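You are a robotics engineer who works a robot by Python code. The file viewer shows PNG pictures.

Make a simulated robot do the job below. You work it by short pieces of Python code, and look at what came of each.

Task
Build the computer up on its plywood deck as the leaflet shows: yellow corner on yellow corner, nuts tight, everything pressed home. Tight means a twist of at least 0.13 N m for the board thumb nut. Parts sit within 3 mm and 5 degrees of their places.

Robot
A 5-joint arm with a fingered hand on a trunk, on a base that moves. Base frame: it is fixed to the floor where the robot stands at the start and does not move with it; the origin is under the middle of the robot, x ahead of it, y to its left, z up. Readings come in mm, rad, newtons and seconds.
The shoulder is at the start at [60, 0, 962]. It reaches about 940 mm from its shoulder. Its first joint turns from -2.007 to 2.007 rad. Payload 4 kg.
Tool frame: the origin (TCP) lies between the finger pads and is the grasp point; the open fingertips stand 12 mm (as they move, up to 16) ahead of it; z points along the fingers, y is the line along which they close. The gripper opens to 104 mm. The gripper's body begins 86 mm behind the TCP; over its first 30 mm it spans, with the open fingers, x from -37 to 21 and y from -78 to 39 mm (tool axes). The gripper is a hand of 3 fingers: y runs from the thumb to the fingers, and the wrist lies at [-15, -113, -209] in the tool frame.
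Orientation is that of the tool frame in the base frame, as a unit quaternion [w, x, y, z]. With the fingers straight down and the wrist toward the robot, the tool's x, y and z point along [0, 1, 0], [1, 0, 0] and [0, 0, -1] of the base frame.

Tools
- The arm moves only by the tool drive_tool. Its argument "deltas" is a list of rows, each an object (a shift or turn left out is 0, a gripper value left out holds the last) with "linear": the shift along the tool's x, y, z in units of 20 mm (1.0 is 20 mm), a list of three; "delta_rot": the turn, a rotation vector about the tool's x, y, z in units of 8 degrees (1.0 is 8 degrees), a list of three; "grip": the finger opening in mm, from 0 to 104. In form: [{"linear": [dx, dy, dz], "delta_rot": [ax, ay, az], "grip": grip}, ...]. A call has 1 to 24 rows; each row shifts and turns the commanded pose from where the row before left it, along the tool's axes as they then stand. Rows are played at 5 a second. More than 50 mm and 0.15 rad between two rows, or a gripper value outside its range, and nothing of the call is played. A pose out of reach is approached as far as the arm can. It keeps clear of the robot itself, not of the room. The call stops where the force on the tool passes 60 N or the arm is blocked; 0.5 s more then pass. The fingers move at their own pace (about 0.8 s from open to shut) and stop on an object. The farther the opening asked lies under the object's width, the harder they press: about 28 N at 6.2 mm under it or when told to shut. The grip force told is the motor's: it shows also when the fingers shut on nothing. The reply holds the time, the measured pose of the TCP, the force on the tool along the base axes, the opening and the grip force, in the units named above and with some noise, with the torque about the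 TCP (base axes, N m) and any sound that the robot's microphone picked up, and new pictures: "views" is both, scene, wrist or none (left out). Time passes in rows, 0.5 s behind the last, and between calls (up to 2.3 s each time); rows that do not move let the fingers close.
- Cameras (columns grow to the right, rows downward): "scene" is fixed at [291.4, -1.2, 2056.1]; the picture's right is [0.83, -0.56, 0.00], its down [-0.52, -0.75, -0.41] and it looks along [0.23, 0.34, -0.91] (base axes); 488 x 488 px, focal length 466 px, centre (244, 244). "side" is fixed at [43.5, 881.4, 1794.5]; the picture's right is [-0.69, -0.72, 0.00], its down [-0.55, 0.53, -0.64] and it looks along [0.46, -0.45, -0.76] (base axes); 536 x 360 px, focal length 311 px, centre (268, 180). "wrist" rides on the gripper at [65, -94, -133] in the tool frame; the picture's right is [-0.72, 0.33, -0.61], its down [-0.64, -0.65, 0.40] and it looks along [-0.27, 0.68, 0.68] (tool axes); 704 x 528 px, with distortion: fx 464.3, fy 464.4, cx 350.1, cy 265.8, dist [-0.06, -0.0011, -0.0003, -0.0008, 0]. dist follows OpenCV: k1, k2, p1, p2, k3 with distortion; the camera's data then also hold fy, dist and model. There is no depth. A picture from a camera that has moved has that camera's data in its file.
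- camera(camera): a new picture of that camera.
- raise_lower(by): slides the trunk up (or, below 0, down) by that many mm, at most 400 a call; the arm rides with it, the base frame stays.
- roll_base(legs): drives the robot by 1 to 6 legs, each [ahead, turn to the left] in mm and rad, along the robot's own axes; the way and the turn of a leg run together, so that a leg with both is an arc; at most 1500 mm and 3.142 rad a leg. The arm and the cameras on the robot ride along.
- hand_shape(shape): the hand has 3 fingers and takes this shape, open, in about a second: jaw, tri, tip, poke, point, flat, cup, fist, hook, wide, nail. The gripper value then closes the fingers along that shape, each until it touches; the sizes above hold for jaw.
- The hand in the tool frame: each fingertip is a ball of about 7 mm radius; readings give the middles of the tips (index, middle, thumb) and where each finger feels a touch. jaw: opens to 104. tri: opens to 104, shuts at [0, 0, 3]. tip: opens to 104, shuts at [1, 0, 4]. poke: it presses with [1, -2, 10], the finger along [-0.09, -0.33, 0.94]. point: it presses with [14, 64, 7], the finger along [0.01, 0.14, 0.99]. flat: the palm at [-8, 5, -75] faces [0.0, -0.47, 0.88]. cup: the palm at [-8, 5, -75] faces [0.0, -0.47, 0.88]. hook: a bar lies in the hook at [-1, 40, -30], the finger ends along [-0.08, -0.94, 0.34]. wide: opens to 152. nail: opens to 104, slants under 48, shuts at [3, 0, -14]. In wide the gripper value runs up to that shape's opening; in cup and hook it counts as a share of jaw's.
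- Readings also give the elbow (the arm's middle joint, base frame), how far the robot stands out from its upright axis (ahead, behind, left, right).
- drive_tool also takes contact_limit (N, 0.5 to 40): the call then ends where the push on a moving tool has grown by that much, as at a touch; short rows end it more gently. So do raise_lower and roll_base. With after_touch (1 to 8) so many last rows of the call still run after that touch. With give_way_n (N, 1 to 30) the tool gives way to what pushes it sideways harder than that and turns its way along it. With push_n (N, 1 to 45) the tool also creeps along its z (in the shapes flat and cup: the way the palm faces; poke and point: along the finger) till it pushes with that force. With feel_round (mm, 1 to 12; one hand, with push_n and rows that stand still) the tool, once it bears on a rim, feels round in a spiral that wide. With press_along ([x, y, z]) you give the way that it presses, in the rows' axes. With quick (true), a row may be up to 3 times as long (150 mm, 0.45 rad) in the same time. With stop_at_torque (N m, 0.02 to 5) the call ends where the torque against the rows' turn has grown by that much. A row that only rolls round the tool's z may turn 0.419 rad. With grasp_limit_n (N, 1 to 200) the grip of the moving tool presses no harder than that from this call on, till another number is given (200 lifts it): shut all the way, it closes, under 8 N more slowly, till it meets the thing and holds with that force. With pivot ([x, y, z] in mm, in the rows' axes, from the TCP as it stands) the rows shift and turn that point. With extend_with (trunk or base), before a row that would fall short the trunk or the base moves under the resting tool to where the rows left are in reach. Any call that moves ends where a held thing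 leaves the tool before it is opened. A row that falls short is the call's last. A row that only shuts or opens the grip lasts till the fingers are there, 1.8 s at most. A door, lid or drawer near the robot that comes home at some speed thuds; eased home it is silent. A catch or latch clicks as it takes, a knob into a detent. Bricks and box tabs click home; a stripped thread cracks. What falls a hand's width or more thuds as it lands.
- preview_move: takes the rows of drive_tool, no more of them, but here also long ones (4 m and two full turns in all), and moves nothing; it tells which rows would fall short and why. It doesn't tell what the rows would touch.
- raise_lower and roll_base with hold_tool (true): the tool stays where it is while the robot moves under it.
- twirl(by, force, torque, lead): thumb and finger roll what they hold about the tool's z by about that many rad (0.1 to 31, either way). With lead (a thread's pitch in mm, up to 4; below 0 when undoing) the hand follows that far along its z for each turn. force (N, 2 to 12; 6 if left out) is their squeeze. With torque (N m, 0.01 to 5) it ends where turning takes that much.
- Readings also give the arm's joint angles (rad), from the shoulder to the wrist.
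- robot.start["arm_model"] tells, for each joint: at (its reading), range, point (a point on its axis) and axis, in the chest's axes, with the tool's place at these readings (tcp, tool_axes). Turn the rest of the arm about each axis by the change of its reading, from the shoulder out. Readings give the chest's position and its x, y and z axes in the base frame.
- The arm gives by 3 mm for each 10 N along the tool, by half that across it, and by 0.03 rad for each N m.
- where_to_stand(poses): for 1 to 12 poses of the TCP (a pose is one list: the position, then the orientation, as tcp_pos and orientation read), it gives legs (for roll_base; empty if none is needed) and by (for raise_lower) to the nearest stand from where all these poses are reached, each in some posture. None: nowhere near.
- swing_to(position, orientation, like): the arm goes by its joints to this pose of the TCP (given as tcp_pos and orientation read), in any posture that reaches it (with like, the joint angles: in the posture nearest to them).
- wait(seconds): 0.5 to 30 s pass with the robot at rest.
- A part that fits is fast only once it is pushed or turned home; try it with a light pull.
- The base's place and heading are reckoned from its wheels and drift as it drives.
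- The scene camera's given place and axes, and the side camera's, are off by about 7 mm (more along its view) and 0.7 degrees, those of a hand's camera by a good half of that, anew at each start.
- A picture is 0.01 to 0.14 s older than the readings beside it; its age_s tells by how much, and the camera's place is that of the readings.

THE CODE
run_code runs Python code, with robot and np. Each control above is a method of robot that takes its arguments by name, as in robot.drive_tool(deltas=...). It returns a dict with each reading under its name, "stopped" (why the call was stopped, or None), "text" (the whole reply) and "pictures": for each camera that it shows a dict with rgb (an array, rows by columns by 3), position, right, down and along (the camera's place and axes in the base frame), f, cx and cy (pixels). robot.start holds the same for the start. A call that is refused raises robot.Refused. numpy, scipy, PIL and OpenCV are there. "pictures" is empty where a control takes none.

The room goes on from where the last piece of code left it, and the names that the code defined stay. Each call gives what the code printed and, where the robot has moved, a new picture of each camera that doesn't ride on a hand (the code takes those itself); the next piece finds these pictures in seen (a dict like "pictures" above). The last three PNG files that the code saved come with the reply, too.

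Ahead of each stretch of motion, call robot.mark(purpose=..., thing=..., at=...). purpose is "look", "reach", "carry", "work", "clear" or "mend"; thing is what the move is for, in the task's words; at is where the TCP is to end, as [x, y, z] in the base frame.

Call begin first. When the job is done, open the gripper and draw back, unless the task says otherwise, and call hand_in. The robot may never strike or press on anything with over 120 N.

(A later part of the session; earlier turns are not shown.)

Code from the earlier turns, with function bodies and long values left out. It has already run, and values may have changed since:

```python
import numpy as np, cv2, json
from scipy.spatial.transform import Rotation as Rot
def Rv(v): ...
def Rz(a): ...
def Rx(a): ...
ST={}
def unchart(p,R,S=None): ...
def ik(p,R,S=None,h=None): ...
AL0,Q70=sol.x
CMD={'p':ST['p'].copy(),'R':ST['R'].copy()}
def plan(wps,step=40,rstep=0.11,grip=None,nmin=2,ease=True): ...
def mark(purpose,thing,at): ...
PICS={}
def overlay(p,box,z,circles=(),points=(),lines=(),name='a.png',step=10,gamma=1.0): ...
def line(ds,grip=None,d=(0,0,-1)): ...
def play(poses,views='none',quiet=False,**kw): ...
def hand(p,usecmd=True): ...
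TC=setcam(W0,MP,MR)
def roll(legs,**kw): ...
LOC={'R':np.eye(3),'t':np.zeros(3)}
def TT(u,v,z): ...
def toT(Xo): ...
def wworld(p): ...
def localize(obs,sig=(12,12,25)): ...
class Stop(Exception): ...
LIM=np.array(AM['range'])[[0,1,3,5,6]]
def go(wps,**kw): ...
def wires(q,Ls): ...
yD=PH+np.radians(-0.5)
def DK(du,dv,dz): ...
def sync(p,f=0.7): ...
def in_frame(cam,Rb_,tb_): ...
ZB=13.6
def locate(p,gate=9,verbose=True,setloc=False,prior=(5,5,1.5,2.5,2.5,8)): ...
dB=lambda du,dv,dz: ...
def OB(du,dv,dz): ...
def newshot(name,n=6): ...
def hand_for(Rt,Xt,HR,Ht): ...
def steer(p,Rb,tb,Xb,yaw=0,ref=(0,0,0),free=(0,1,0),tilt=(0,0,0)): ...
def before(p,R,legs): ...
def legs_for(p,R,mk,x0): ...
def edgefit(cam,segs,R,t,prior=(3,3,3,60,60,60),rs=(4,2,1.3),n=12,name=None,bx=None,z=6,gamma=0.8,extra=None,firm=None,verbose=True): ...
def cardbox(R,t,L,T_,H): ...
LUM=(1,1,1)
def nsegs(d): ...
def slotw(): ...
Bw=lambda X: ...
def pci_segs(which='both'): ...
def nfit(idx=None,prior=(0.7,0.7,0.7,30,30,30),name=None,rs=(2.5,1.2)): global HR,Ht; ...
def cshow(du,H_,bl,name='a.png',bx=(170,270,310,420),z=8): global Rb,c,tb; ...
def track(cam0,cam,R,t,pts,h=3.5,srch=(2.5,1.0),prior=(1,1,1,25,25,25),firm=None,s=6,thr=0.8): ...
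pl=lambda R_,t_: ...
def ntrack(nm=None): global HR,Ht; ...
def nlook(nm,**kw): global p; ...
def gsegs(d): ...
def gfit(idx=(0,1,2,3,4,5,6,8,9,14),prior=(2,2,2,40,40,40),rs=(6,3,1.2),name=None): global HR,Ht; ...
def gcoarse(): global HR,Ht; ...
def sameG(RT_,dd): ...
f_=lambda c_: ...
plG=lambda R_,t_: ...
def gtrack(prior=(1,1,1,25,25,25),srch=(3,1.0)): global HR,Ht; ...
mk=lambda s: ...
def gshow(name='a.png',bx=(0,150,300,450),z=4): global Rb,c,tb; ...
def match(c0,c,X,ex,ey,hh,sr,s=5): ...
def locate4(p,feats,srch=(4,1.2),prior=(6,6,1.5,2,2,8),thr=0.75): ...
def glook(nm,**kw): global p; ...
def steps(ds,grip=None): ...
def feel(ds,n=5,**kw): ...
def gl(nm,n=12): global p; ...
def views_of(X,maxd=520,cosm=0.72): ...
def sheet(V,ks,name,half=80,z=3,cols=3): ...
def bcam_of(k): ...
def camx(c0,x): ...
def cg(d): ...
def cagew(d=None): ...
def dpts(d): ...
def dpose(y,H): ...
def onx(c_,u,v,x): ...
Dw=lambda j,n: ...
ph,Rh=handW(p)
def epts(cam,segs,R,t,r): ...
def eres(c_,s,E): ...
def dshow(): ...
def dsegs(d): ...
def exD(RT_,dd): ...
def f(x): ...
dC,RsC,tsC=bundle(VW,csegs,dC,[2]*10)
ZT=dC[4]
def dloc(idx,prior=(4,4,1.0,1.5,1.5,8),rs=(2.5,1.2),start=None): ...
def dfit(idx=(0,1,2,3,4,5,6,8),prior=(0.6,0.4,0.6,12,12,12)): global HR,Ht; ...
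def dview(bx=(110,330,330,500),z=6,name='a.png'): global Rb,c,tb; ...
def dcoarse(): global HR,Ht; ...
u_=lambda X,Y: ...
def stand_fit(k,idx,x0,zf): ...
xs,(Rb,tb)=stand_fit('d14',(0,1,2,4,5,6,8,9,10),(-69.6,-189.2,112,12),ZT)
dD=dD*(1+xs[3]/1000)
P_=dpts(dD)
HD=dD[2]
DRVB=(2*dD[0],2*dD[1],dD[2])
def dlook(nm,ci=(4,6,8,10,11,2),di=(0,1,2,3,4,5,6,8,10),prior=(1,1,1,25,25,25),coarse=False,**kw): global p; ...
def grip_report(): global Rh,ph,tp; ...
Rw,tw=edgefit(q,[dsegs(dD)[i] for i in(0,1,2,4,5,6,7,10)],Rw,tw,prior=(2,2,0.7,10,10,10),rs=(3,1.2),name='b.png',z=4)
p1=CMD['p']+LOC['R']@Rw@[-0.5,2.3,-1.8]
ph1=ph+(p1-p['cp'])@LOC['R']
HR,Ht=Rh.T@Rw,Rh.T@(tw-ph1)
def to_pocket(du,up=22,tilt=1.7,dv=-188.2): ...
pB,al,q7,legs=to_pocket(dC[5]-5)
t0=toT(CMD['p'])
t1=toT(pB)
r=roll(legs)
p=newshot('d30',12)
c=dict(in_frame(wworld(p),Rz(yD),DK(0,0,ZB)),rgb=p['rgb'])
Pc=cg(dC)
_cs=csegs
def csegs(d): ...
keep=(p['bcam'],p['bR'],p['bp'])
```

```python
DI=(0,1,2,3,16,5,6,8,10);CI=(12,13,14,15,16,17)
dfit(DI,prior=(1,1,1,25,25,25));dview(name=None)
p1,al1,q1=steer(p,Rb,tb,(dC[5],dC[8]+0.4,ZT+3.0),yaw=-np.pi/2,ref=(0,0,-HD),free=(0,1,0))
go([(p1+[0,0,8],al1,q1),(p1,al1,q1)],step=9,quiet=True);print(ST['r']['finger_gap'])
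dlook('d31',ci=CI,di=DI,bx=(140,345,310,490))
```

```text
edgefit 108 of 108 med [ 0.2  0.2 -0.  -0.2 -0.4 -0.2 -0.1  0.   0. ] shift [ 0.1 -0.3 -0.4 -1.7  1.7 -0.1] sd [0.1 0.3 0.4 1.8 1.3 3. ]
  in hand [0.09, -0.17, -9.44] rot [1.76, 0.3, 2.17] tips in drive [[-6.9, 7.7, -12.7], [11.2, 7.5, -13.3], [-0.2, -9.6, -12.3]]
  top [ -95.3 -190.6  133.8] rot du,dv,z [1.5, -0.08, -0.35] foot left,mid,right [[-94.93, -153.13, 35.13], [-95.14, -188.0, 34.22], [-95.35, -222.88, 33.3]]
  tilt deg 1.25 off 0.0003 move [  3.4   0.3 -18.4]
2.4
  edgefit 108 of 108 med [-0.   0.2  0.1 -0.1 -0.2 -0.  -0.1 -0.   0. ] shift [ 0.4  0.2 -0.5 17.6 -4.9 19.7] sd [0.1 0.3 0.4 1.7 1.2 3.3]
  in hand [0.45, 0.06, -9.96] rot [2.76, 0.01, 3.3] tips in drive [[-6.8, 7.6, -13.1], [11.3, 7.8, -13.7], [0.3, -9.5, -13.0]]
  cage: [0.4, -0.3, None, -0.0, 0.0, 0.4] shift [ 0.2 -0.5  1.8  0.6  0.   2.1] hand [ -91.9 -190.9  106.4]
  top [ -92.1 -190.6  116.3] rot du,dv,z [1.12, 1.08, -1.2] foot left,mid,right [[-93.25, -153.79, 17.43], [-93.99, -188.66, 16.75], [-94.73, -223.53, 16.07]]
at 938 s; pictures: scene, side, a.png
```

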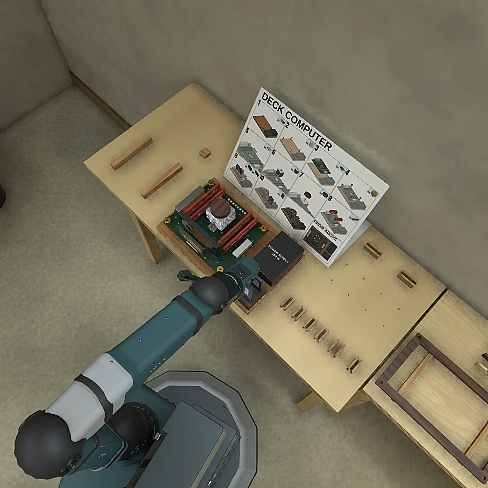

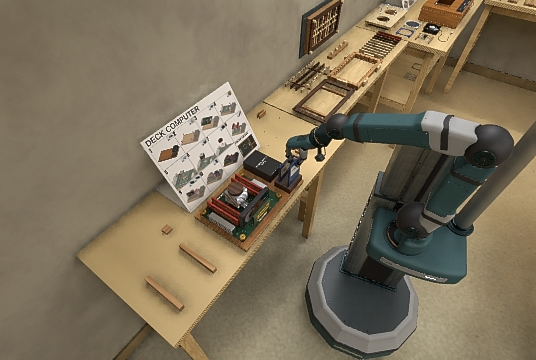

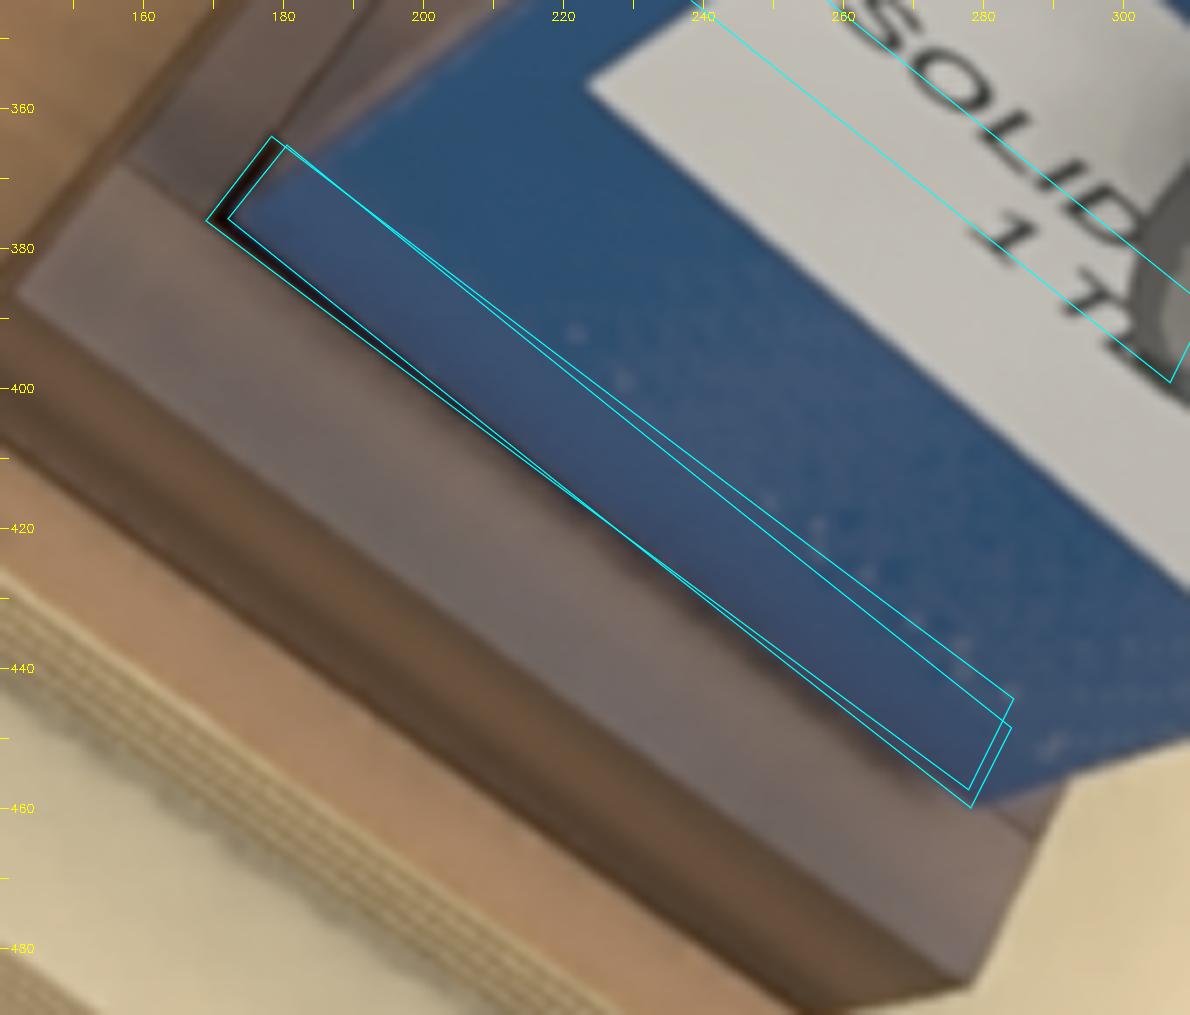

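```python
for sub in[(0,1,2,3,5,6,8,10),(0,1,2,3,5,6,8),(0,1,2,3,6,8),(0,1,2,3,4,5,6,8,10)]:
    out=[]
    for k,(R0_,t0_) in[('d15',(Rv(np.radians([1.37,1.52,-1.71]))@np.diag([-1,1,-1.]),np.array([-3.09,-0.04,-7.51]))),('d19',(Rv(np.radians([2.79,0.87,-1.86]))@np.diag([-1,1,-1.]),np.array([-2.91,0.31,-6.97]))),('d29',(Rv(np.radians([1.44,0.39,1.77]))@np.diag([-1,1,-1.]),np.array([-0.27,0.3,-8.5]))),('d30',(Rv(np.radians([1.85,0.2,2.18]))@np.diag([-1,1,-1.]),np.array([-0.03,0.16,-9.03]))),('d31',(HR,Ht))]:
        R_,t_=edgefit(dict(TC,rgb=PICS[k]['rgb']),[dsegs(dD)[i] for i in sub],R0_,t0_,prior=(3,3,3,50,50,50),rs=(1.8,1.2),verbose=False)
        out.append((k,np.round(t_+R_@[0,0,-HD],2).tolist(),round(t_[2],1)))
    print(sub,out)
def dloc2(ci):
    locate(p,gate=4,prior=(4,4,0.8,1.5,1.5,8));dloc(ci,prior=(0.6,0.6,0.25,0.7,0.7,2),start=dict(p['bcam'],rgb=p['rgb']))
dloc2((13,15,16,17));dfit((0,1,2,3,5,6,8,10),prior=(3,3,3,50,50,50));dview(bx=(140,345,310,490),z=7)
```

```text
(0, 1, 2, 3, 5, 6, 8, 10) [('d15', [-0.3, -2.54, 91.81], np.float64(-7.7)), ('d19', [-1.29, -4.62, 92.33], np.float64(-7.2)), ('d29', [0.59, -2.28, 90.8], np.float64(-8.8)), ('d30', [0.4, -3.1, 90.38], np.float64(-9.2)), ('d31', [0.39, -4.64, 89.78], np.float64(-9.7))]
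(0, 1, 2, 3, 5, 6, 8) [('d15', [-0.12, -2.5, 91.97], np.float64(-7.6)), ('d19', [-1.1, -4.58, 92.56], np.float64(-6.9)), ('d29', [0.63, -2.25, 90.87], np.float64(-8.7)), ('d30', [0.46, -3.11, 90.37], np.float64(-9.2)), ('d31', [0.43, -4.62, 89.86], np.float64(-9.6))]
(0, 1, 2, 3, 6, 8) [('d15', [-0.14, -2.49, 91.99], np.float64(-7.5)), ('d19', [-1.01, -4.63, 92.4], np.float64(-7.1)), ('d29', [0.85, -2.43, 90.46], np.float64(-9.1)), ('d30', [0.65, -3.25, 90.05], np.float64(-9.5)), ('d31', [0.41, -4.62, 89.87], np.float64(-9.6))]
(0, 1, 2, 3, 4, 5, 6, 8, 10) [('d15', [-0.51, -2.45, 92.05], np.float64(-7.5)), ('d19', [-1.52, -4.54, 92.58], np.float64(-6.9)), ('d29', [0.48, -2.23, 90.94], np.float64(-8.6)), ('d30', [0.49, -3.15, 90.25], np.float64(-9.3)), ('d31', [0.56, -4.73, 89.55], np.float64(-9.9))]
  located with 6 chips, rms 0.05 shift [-0.2 -0.4  0.4  0.  -3.1  2.2] hand [ -91.6 -191.   105.2]
  cage: [-0.1, 0.0, -0.1, 0.5] shift [-0.4  0.1  0.7  0.   0.1 -0.8] hand [ -92.  -191.   105.9]
  edgefit 96 of 96 med [ 0.   0.1  0.1 -0.1  0.  -0.1 -0.   0. ] shift [-0.1  0.2  0.3  1.4 -1.4 -0.3] sd [0.2 0.4 0.5 2.2 1.7 3.4]
  in hand [0.37, 0.29, -9.7] rot [2.83, -0.07, 3.29] tips in drive [[-6.9, 7.4, -12.8], [11.3, 7.5, -13.5], [0.2, -9.8, -12.8]]
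  top [ -92.  -190.8  115.6] rot du,dv,z [1.0, 0.98, -1.11] foot left,mid,right [[-93.03, -154.13, 16.64], [-93.71, -189.0, 16.04], [-94.39, -223.88, 15.43]]
at 938 s; pictures: a.png
```

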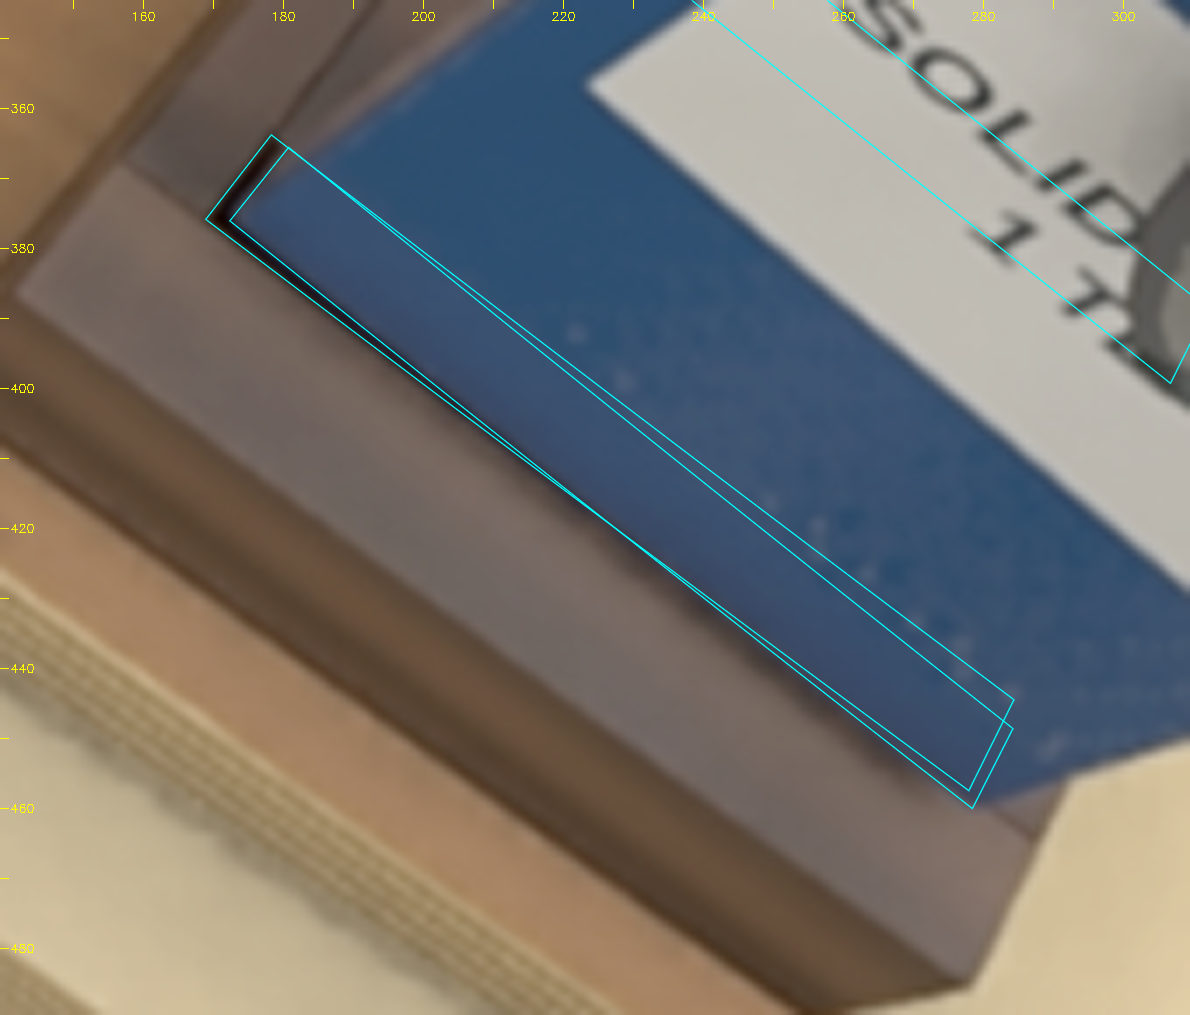

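```python
p1,al1,q1=steer(p,Rb,tb,(dC[5]+0.15,dC[8]+0.3,ZT+2.0),yaw=-np.pi/2-np.radians(0.3),ref=(0,0,-HD),free=(0,1,0))
go([(p1,al1,q1)],step=2,rstep=0.012,quiet=True);print(ST['r']['finger_gap'])
def dl2(nm,di=(0,1,2,3,5,6,8,10),ci=(13,15,16,17),**kw):
    global p
    p=newshot(nm,14);dloc2(ci);dfit(di,prior=(1.5,1.5,1.5,30,30,30));dview(**dict(dict(bx=(140,345,310,490),z=7),**kw))
dl2('d32')
```

```text
tilt deg 0.61 off -0.0007 move [ 0.5  1.4 -1.2]
2.4
  located with 6 chips, rms 0.04 shift [ 0.  -0.8  1.6 -0.1 -0.7 -0.8] hand [ -91.6 -190.1  104.8]
  cage: [-0.3, 0.0, 0.1, 0.4] shift [-0.   0.1 -0.1  0.1 -0.  -1.9] hand [ -91.6 -190.   104.7]
  edgefit 95 of 96 med [-0.   0.1  0.2 -0.1  0.  -0.2 -0.1  0. ] shift [-0.1  0.3  0.4  2.7  1.   3.6] sd [0.1 0.4 0.5 2.3 1.8 3.4]
  in hand [0.25, 0.54, -9.29] rot [2.99, -0.02, 3.49] tips in drive [[-7.0, 7.1, -12.4], [11.1, 7.3, -13.0], [0.2, -10.0, -12.4]]
  top [ -91.6 -189.8  114. ] rot du,dv,z [0.62, 0.17, -0.47] foot left,mid,right [[-91.57, -153.85, 14.81], [-91.86, -188.73, 14.43], [-92.15, -223.62, 14.06]]
at 939 s; pictures: scene, side, a.png
```

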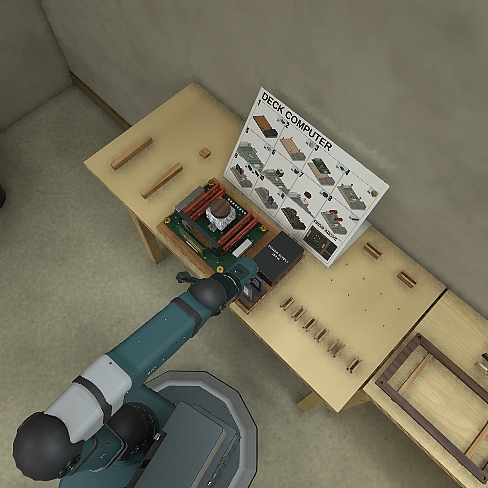

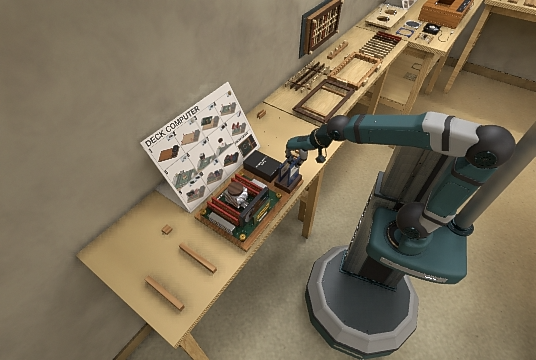

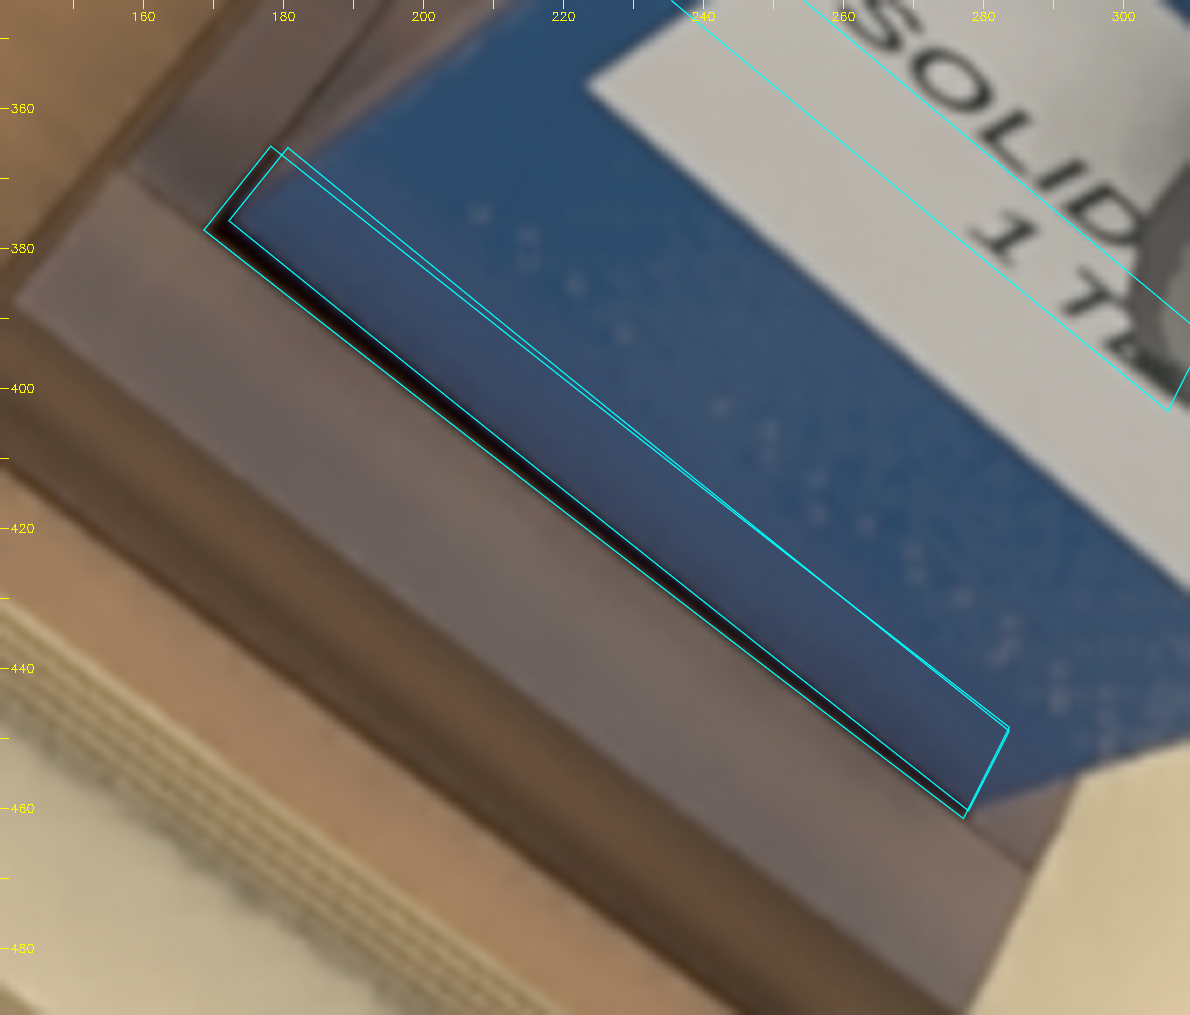

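```python
r=feel([dB(-0.05,0,-0.9),dB(-0.05,0,-1.1),dB(0,0,-1.1),dB(0,0,-1.1)],n=2);print(r['fingertips'])
dl2('d33',di=(0,1,2,3,5,6,10))
```

```text
F [0.28, 0.2, -0.43] mean [] gap 3.5
[[5.1, 6.4, 3.0], [-11.2, 5.5, 2.8], [1.0, -8.1, 2.2]]
  located with 6 chips, rms 0.06 shift [-0.5 -0.1  0.4 -0.2 -0.5  1.1] hand [ -90.1 -189.7  100.1]
  cage: [-0.1, 0.0, -0.0, 0.4] shift [-0.1  0.2  0.1  0.1  0.  -1.7] hand [ -90.2 -189.5  100.2]
  edgefit 82 of 84 med [-0.2  0.2 -0.  -0.   0.5 -0.2  0.1] shift [ -0.5   0.3  -1.4  14.5  21.5 -19.5] sd [0.2 0.4 0.7 3.4 2.1 5. ]
  in hand [-0.23, 0.84, -10.69] rot [3.86, 1.16, 2.34] tips in drive [[-5.3, 6.3, -13.4], [11.0, 6.0, -12.9], [-0.6, -8.1, -13.5]]
  top [ -89.8 -189.8  110.9] rot du,dv,z [1.75, 1.09, 0.75] foot left,mid,right [[-92.19, -151.95, 12.46], [-91.75, -186.82, 11.39], [-91.31, -221.68, 10.32]]
at 940 s; pictures: scene, side, a.png
```

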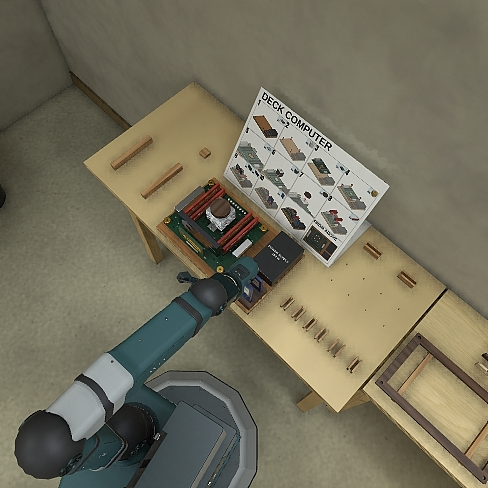

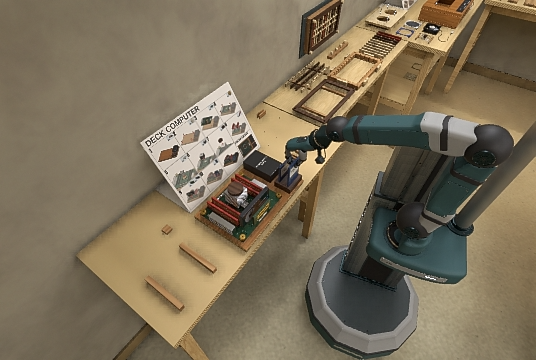

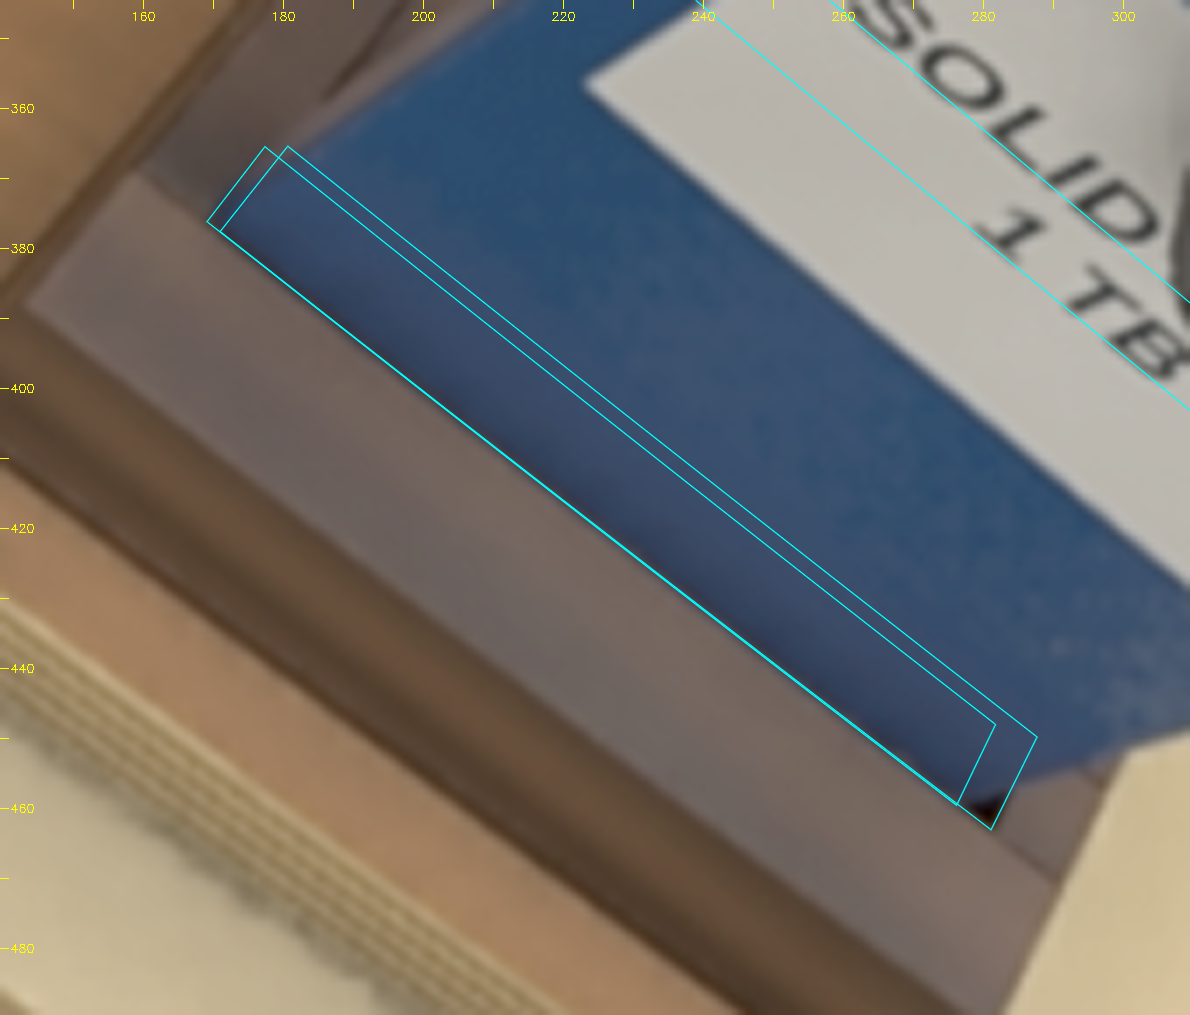

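```python
r=feel([dB(-0.2,-0.6,1.0),dB(-0.1,-1.2,0.4),dB(0,-1.0,0)],n=1);print(r['fingertips'])
dl2('d34',di=(0,1,2,3,5,6,10))
```

```text
F [0.17, -0.32, -0.6] single [] gap 2.8
[[7.0, 5.2, 2.9], [-11.2, 5.5, 2.8], [-0.8, -5.6, 2.6]]
  located with 6 chips, rms 0.07 shift [ 0.  -0.6  0.3 -0.3 -0.8  2.7] hand [ -90.1 -192.1  101. ]
  cage: [-0.1, 0.0, -0.1, 0.6] shift [-0.2  0.2  0.4  0.   0.  -1.1] hand [ -90.3 -191.9  101.4]
  edgefit 82 of 84 med [-0.2  0.2  0.   0.   0.5 -0.1  0.1] shift [  0.1  -0.3  -0.1   1.6   4.  -26. ] sd [0.2 0.4 0.6 3.4 2.1 4.6]
  in hand [-0.12, 0.59, -10.77] rot [3.97, 1.34, 0.84] tips in drive [[-6.9, 5.4, -13.5], [11.3, 6.0, -12.9], [1.1, -5.2, -13.7]]
  top [ -90.2 -192.1  112.2] rot du,dv,z [1.78, 1.14, 2.14] foot left,mid,right [[-93.55, -154.22, 13.71], [-92.26, -189.07, 12.61], [-90.97, -223.92, 11.52]]
at 941 s; pictures: scene, side, a.png
```

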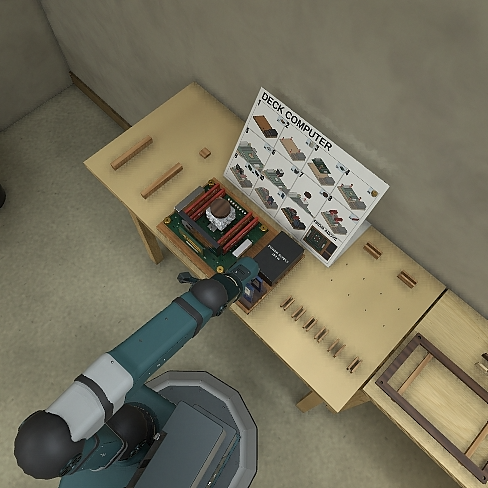

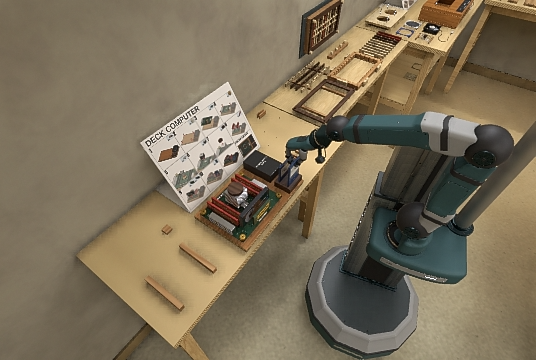

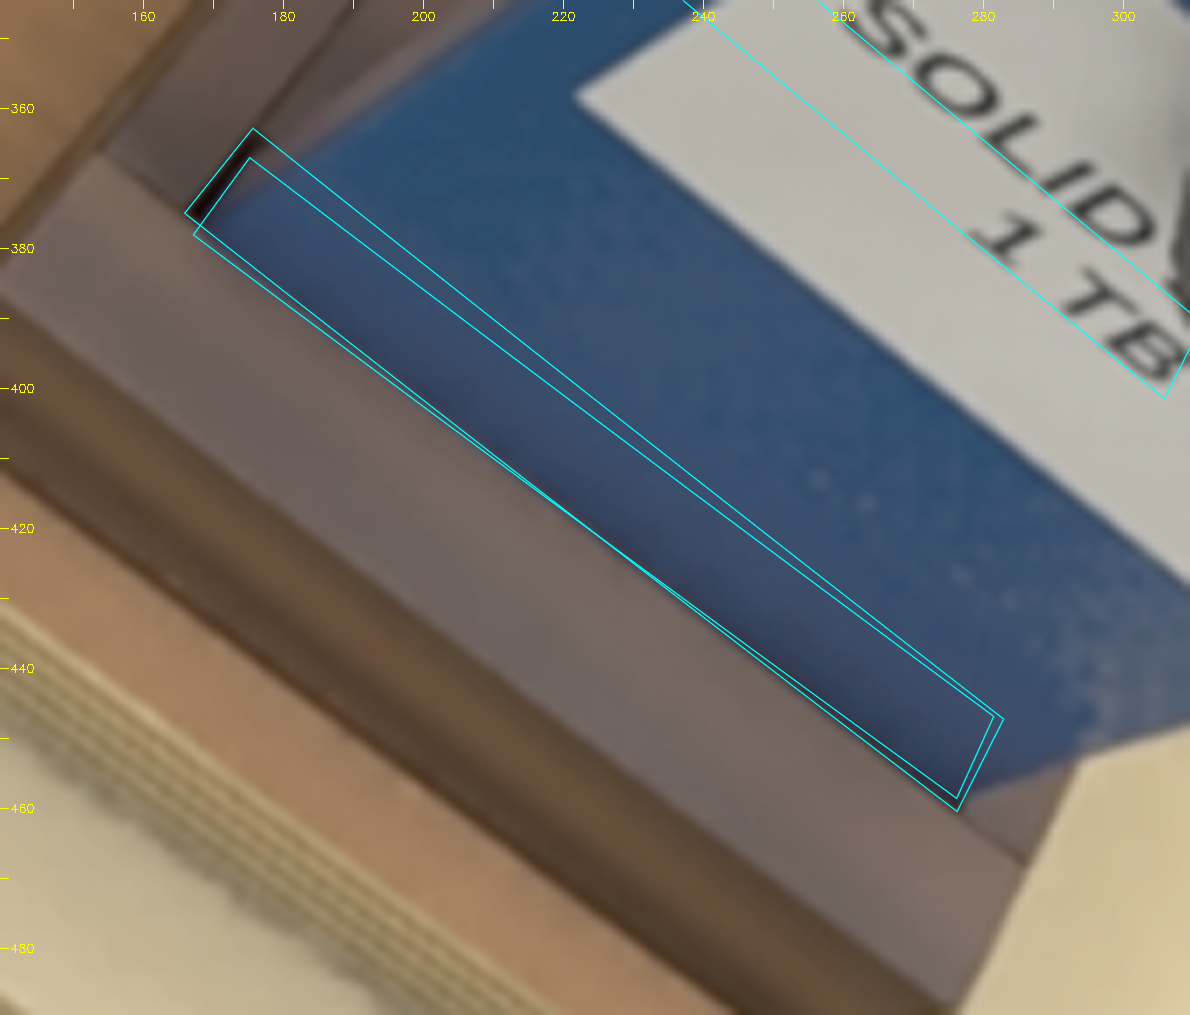

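```python
p1,al1,q1=steer(p,Rb,tb,(dC[5]+0.5,-224.0,11.2),yaw=-np.pi/2,ref=(dD[0],0,-HD),free=(0,1,0))
go([(p1,al1,q1)],step=2,rstep=0.02,quiet=True);print(ST['r']['finger_gap'],ST['r']['fingertips'],ST['r']['force'])
dl2('d35',di=(0,1,2,3,5,6,10))
```

```text
tilt deg 3.27 off 0.0005 move [-0.9 -2.4  0.5]
2.3 [[7.0, 5.2, 2.9], [-11.2, 5.5, 2.8], [-0.8, -5.6, 2.6]] [0.8, -0.7, -0.5]
  located with 6 chips, rms 0.06 shift [ 0.6 -0.1  0.7  0.2 -0.4 -0.2] hand [ -91.4 -194.9  103. ]
  cage: [0.1, 0.0, -0.0, -0.7] shift [-0.1  0.2  0.   0.   0.  -4. ] hand [ -91.5 -194.7  103. ]
  edgefit 83 of 84 med [-0.2  0.2 -0.   0.   0.2 -0.1  0.1] shift [  0.   -0.4   0.7  -2.   12.3 -21.8] sd [0.2 0.4 0.7 3.4 2.1 4.8]
  in hand [-0.1, 0.15, -10.04] rot [3.87, 2.0, -0.43] tips in drive [[-6.6, 6.0, -12.8], [11.6, 6.1, -12.1], [1.1, -4.9, -13.0]]
  top [ -92.  -195.1  113. ] rot du,dv,z [3.5, -0.11, 1.46] foot left,mid,right [[-92.79, -154.17, 15.71], [-91.9, -188.98, 13.57], [-91.01, -223.79, 11.44]]
at 942 s; pictures: scene, side, a.png
```

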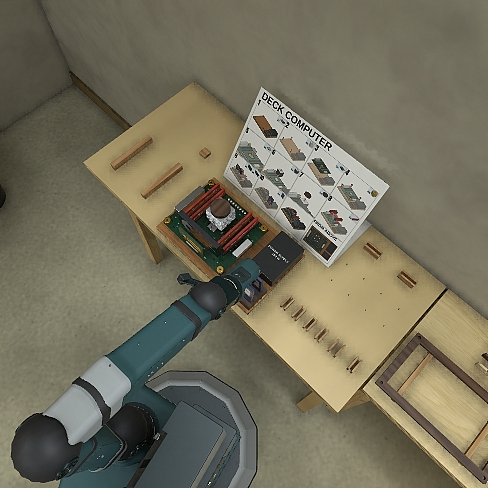

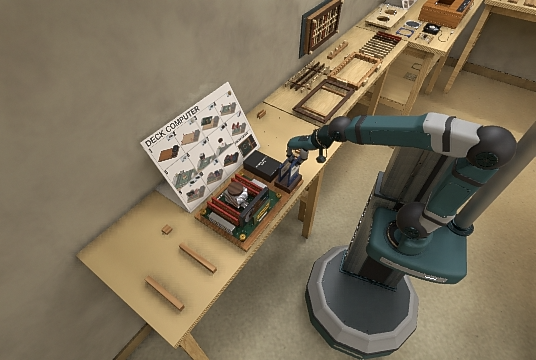

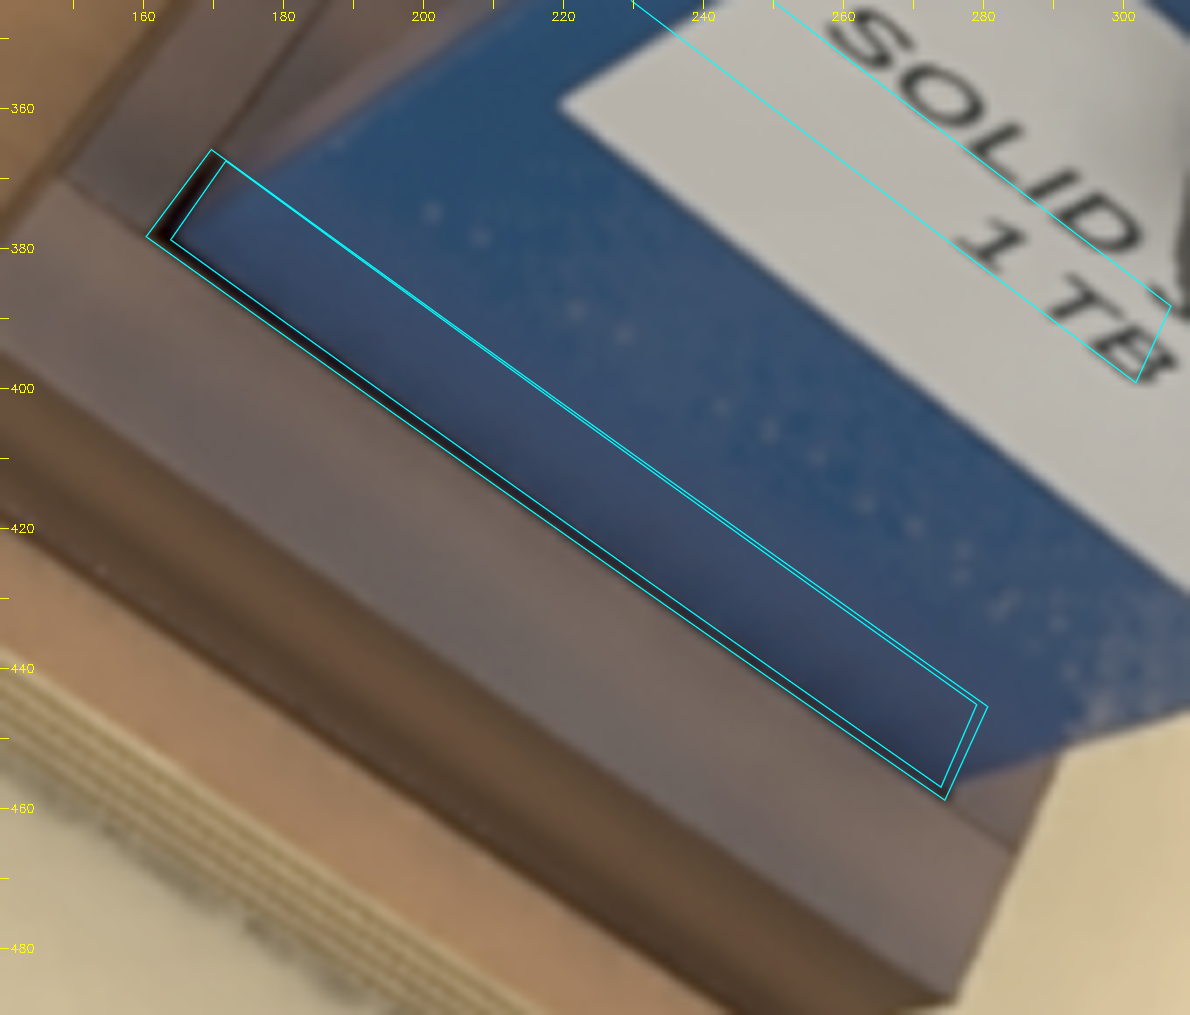

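```python
r=feel([dB(0,-0.2,-1.2),dB(0,-0.1,-1.5),dB(0,0,-1.7),dB(0,0.2,-1.8)],n=2);print(r['fingertips'])
dl2('d36',di=(0,1,2,3,5,6,10))
```

```text
F [0.13, -0.15, -0.93] mean [] gap 2.3
[[7.0, 5.2, 2.9], [-11.2, 5.5, 2.8], [-0.8, -5.6, 2.6]]
  located with 6 chips, rms 0.06 shift [-1.3 -0.8  0.5  0.2 -0.3  4.3] hand [ -91.6 -194.9   95.4]
  cage: [-0.0, 0.0, 0.1, -0.4] shift [ 0.   0.  -0.2  0.1 -0.  -4. ] hand [ -91.6 -194.9   95.2]
  edgefit 76 of 84 med [ 0.1  0.1 -0.1 -0.1 -0.5 -0.1  0. ] shift [-0.1 -0.2  1.7 -6.5  4.1  7.8] sd [0.2 0.5 0.8 3.8 2.2 5. ]
  in hand [-0.16, -0.02, -8.32] rot [3.49, 2.25, 0.0] tips in drive [[-6.7, 5.9, -11.2], [11.5, 6.2, -10.3], [1.1, -4.9, -11.2]]
  top [ -92.2 -195.3  103.5] rot du,dv,z [3.72, -0.45, 1.06] foot left,mid,right [[-92.11, -154.0, 6.34], [-91.46, -188.81, 4.08], [-90.81, -223.61, 1.81]]
at 943 s; pictures: scene, side, a.png
```

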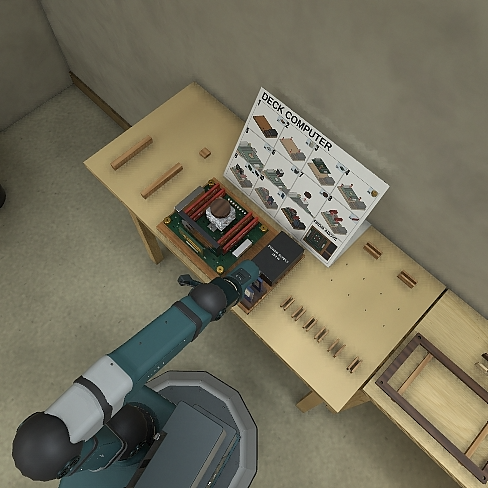

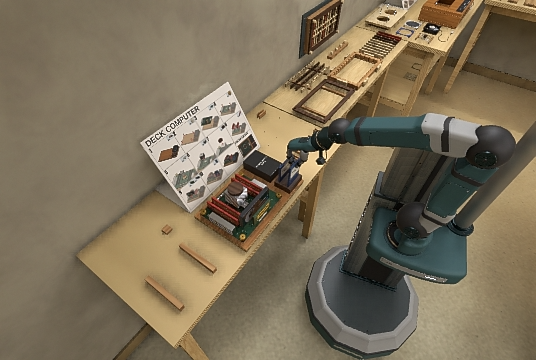

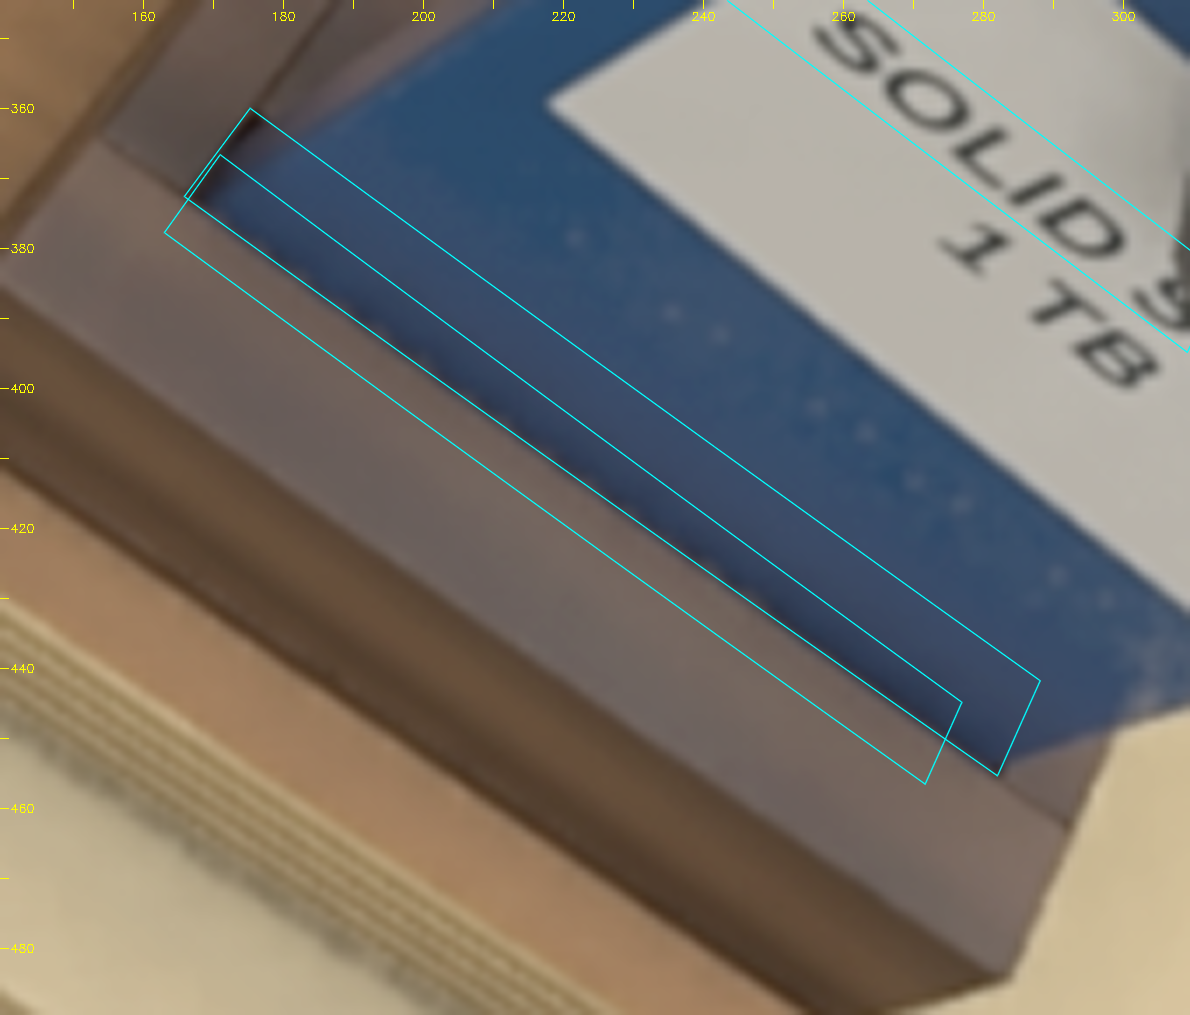

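```python
mark('work','drive',CMD['p']+dB(0.2,6.3,-15))
al,q7,_,_=unchart(CMD['p'],CMD['R']);p1=CMD['p']+dB(0.2,6.3,-9)
P=plan([(CMD['p']+dB(0.1,3.8,-3.5),al,q7),(p1,al,q7)],step=3.2,ease=False);R1=P[-1][1]
P+=[(p1+[0,0,-z_],R1,None) for z_ in(2,4,5.5,7,8.5,10,11.5)]
r=play(P,contact_limit=5);print(r['fingertips'])
dl2('d37',di=(0,1,2,3,5,10),bx=(120,250,400,500),z=4.5)
```

```text
time_s=945.1 | stopped=stopped in row 8: the force on the tool changed by as much as was asked; the commanded pose now lies on the row's line, as far along as the tool got | force=[0.3, -0.7, 1.3] | moment=[0.01, 0.03, 0.0] | finger_gap=2.6 | grip_force=7.6 | tcpT [553.3 156.4 979.7]
   > touch: [[6.2, 3.2, 3.2], [-12.1, 2.8, 4.0], [0.5, -3.9, 1.5]]
   > heard: snap
   > stopped in row 8: the force on the tool changed by as much as was asked; the commanded pose now lies on the row's line, as far along as the tool got
   off cmd [-0.2 -2.3  0. ] [-0.004, -0.006, 0.001]
[[7.0, 5.2, 2.9], [-11.0, 4.5, 3.1], [-0.8, -5.6, 2.6]]
  located with 6 chips, rms 0.03 shift [-0.4 -0.2  0.6  0.2 -1.4  4.9] hand [ -90.9 -189.    85.1]
  cage: [-0.2, 0.0, -0.1, 0.8] shift [-0.2  0.1  0.3  0.1  0.  -0.8] hand [ -91.1 -189.    85.4]
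  edgefit 35 of 72 med [-0.2  0.4 -1.  -0.   0.   0.1] shift [ -0.2  -0.1   0.1  11.4 -20.6  -8.1] sd [0.3 0.8 1.  8.3 4.8 6.7]
  in hand [-0.32, -0.12, -8.24] rot [4.16, 1.05, -0.41] tips in drive [[-7.1, 6.2, -10.9], [10.9, 5.4, -10.8], [0.6, -4.7, -11.2]]
  top [ -91.8 -189.5   93.6] rot du,dv,z [2.67, 0.19, 2.23] foot left,mid,right [[-93.53, -150.09, -4.29], [-92.18, -184.92, -5.92], [-90.82, -219.74, -7.54]]
at 945 s; pictures: scene, side, a.png
```

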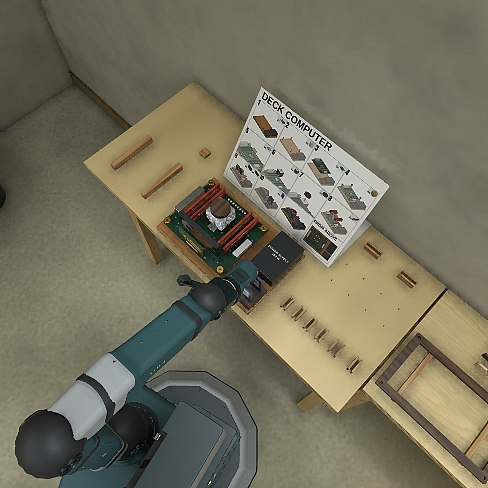

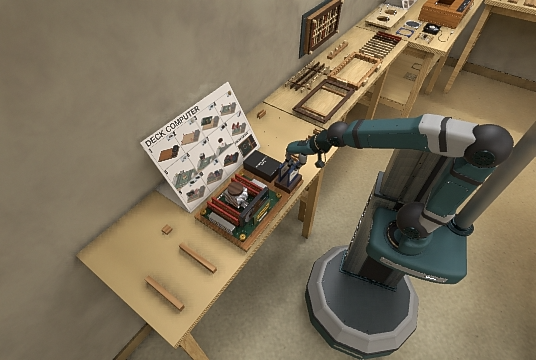

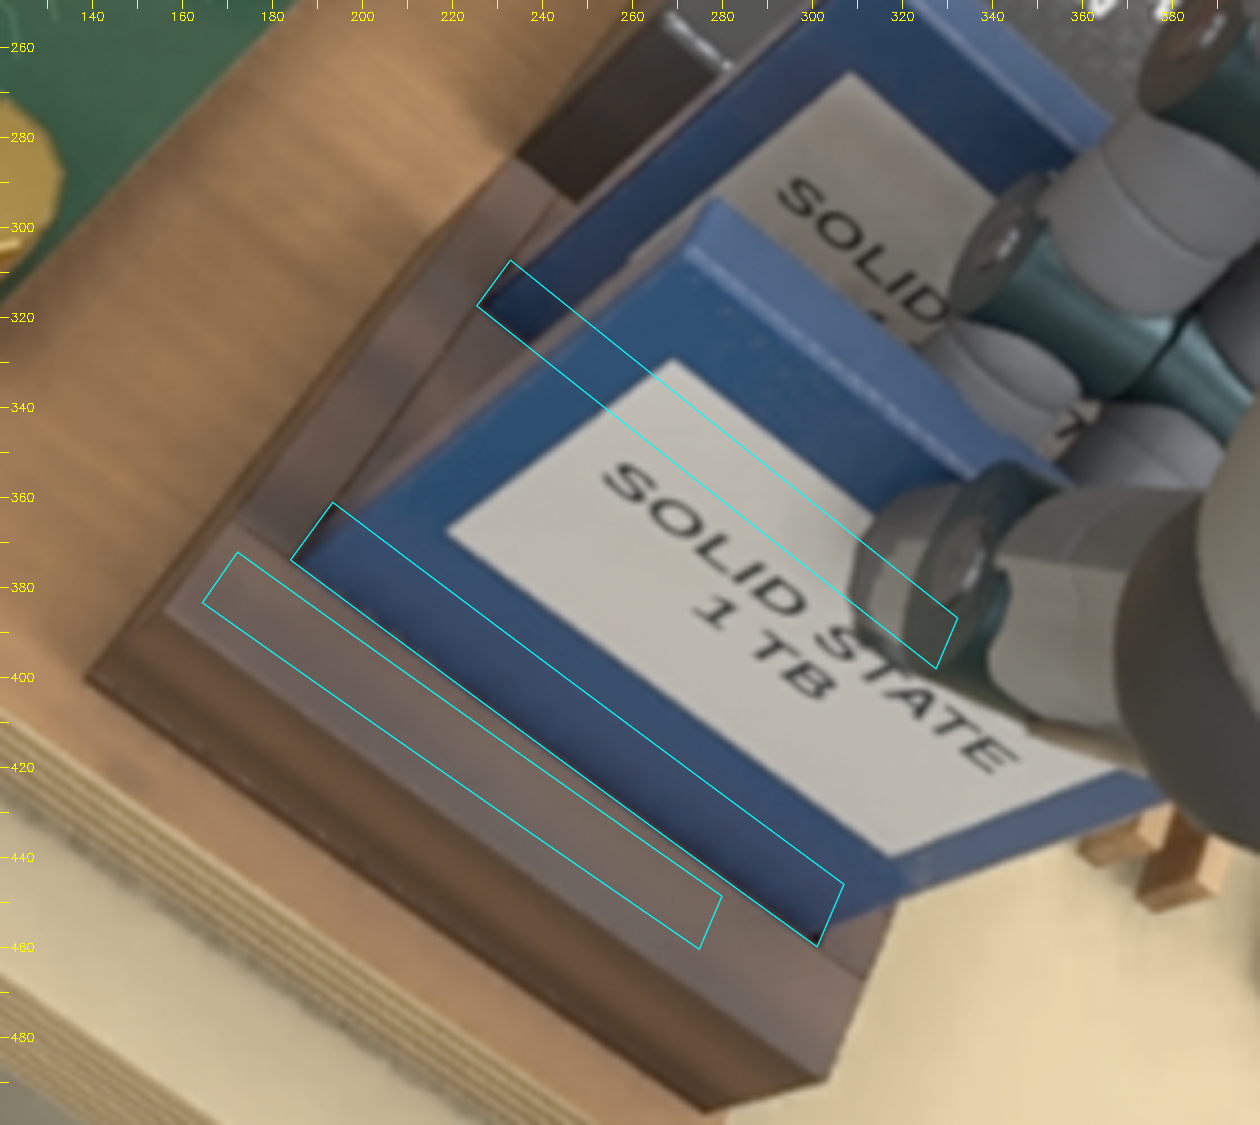

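```python
c=dict(p['bcam'],rgb=p['rgb'])
for nm,du,sub,cc in[('front',dC[5],(0,1,2,3,5,10),c),('rear, now',dC[6],(0,1,5,10),c),('rear, earlier',dC[6],(0,1,2,3,5,10),bcam_of('d25'))]:
    R_,t_=edgefit(cc,[dsegs(dD)[i] for i in sub],Rz(-np.pi/2),np.array([du,dC[8],90.5]),prior=(0.7,0.7,3,15,15,12),rs=(3,1.5,1.2))
    print(nm,np.round(t_,1),np.round(np.degrees(Rot.from_matrix(R_@Rz(np.pi/2)).as_rotvec()),1))
```

```text
edgefit 71 of 72 med [ 0.1  0.  -0.1  0.1 -0.2 -0. ] shift [ 0.9 -0.8 -1.   2.7 -1.8 18.7] sd [0.5 0.1 0.6 2.3 3.4 4.6]
front [ -90.9 -189.4   89.5] [ 0.2 -0.1  1.1]
  edgefit 47 of 48 med [-0.   0.  -0.  -0.1] shift [ 0.  -0.5  0.5  5.2 -0.4  0.5] sd [ 0.6  0.1  0.6  4.  13.1  9.6]
rear, now [ -54. -189.   91.] [ 0.3 -0.   0. ]
  edgefit 72 of 72 med [ 0.   0.  -0.   0.  -0.  -0.1] shift [ 0.3 -0.6  0.4  2.8  0.2 -8.1] sd [0.5 0.2 0.9 2.8 3.2 4.8]
rear, earlier [ -53.7 -189.2   90.9] [ 0.2  0.  -0.5]
at 945 s; pictures: none, as the robot has not moved
```

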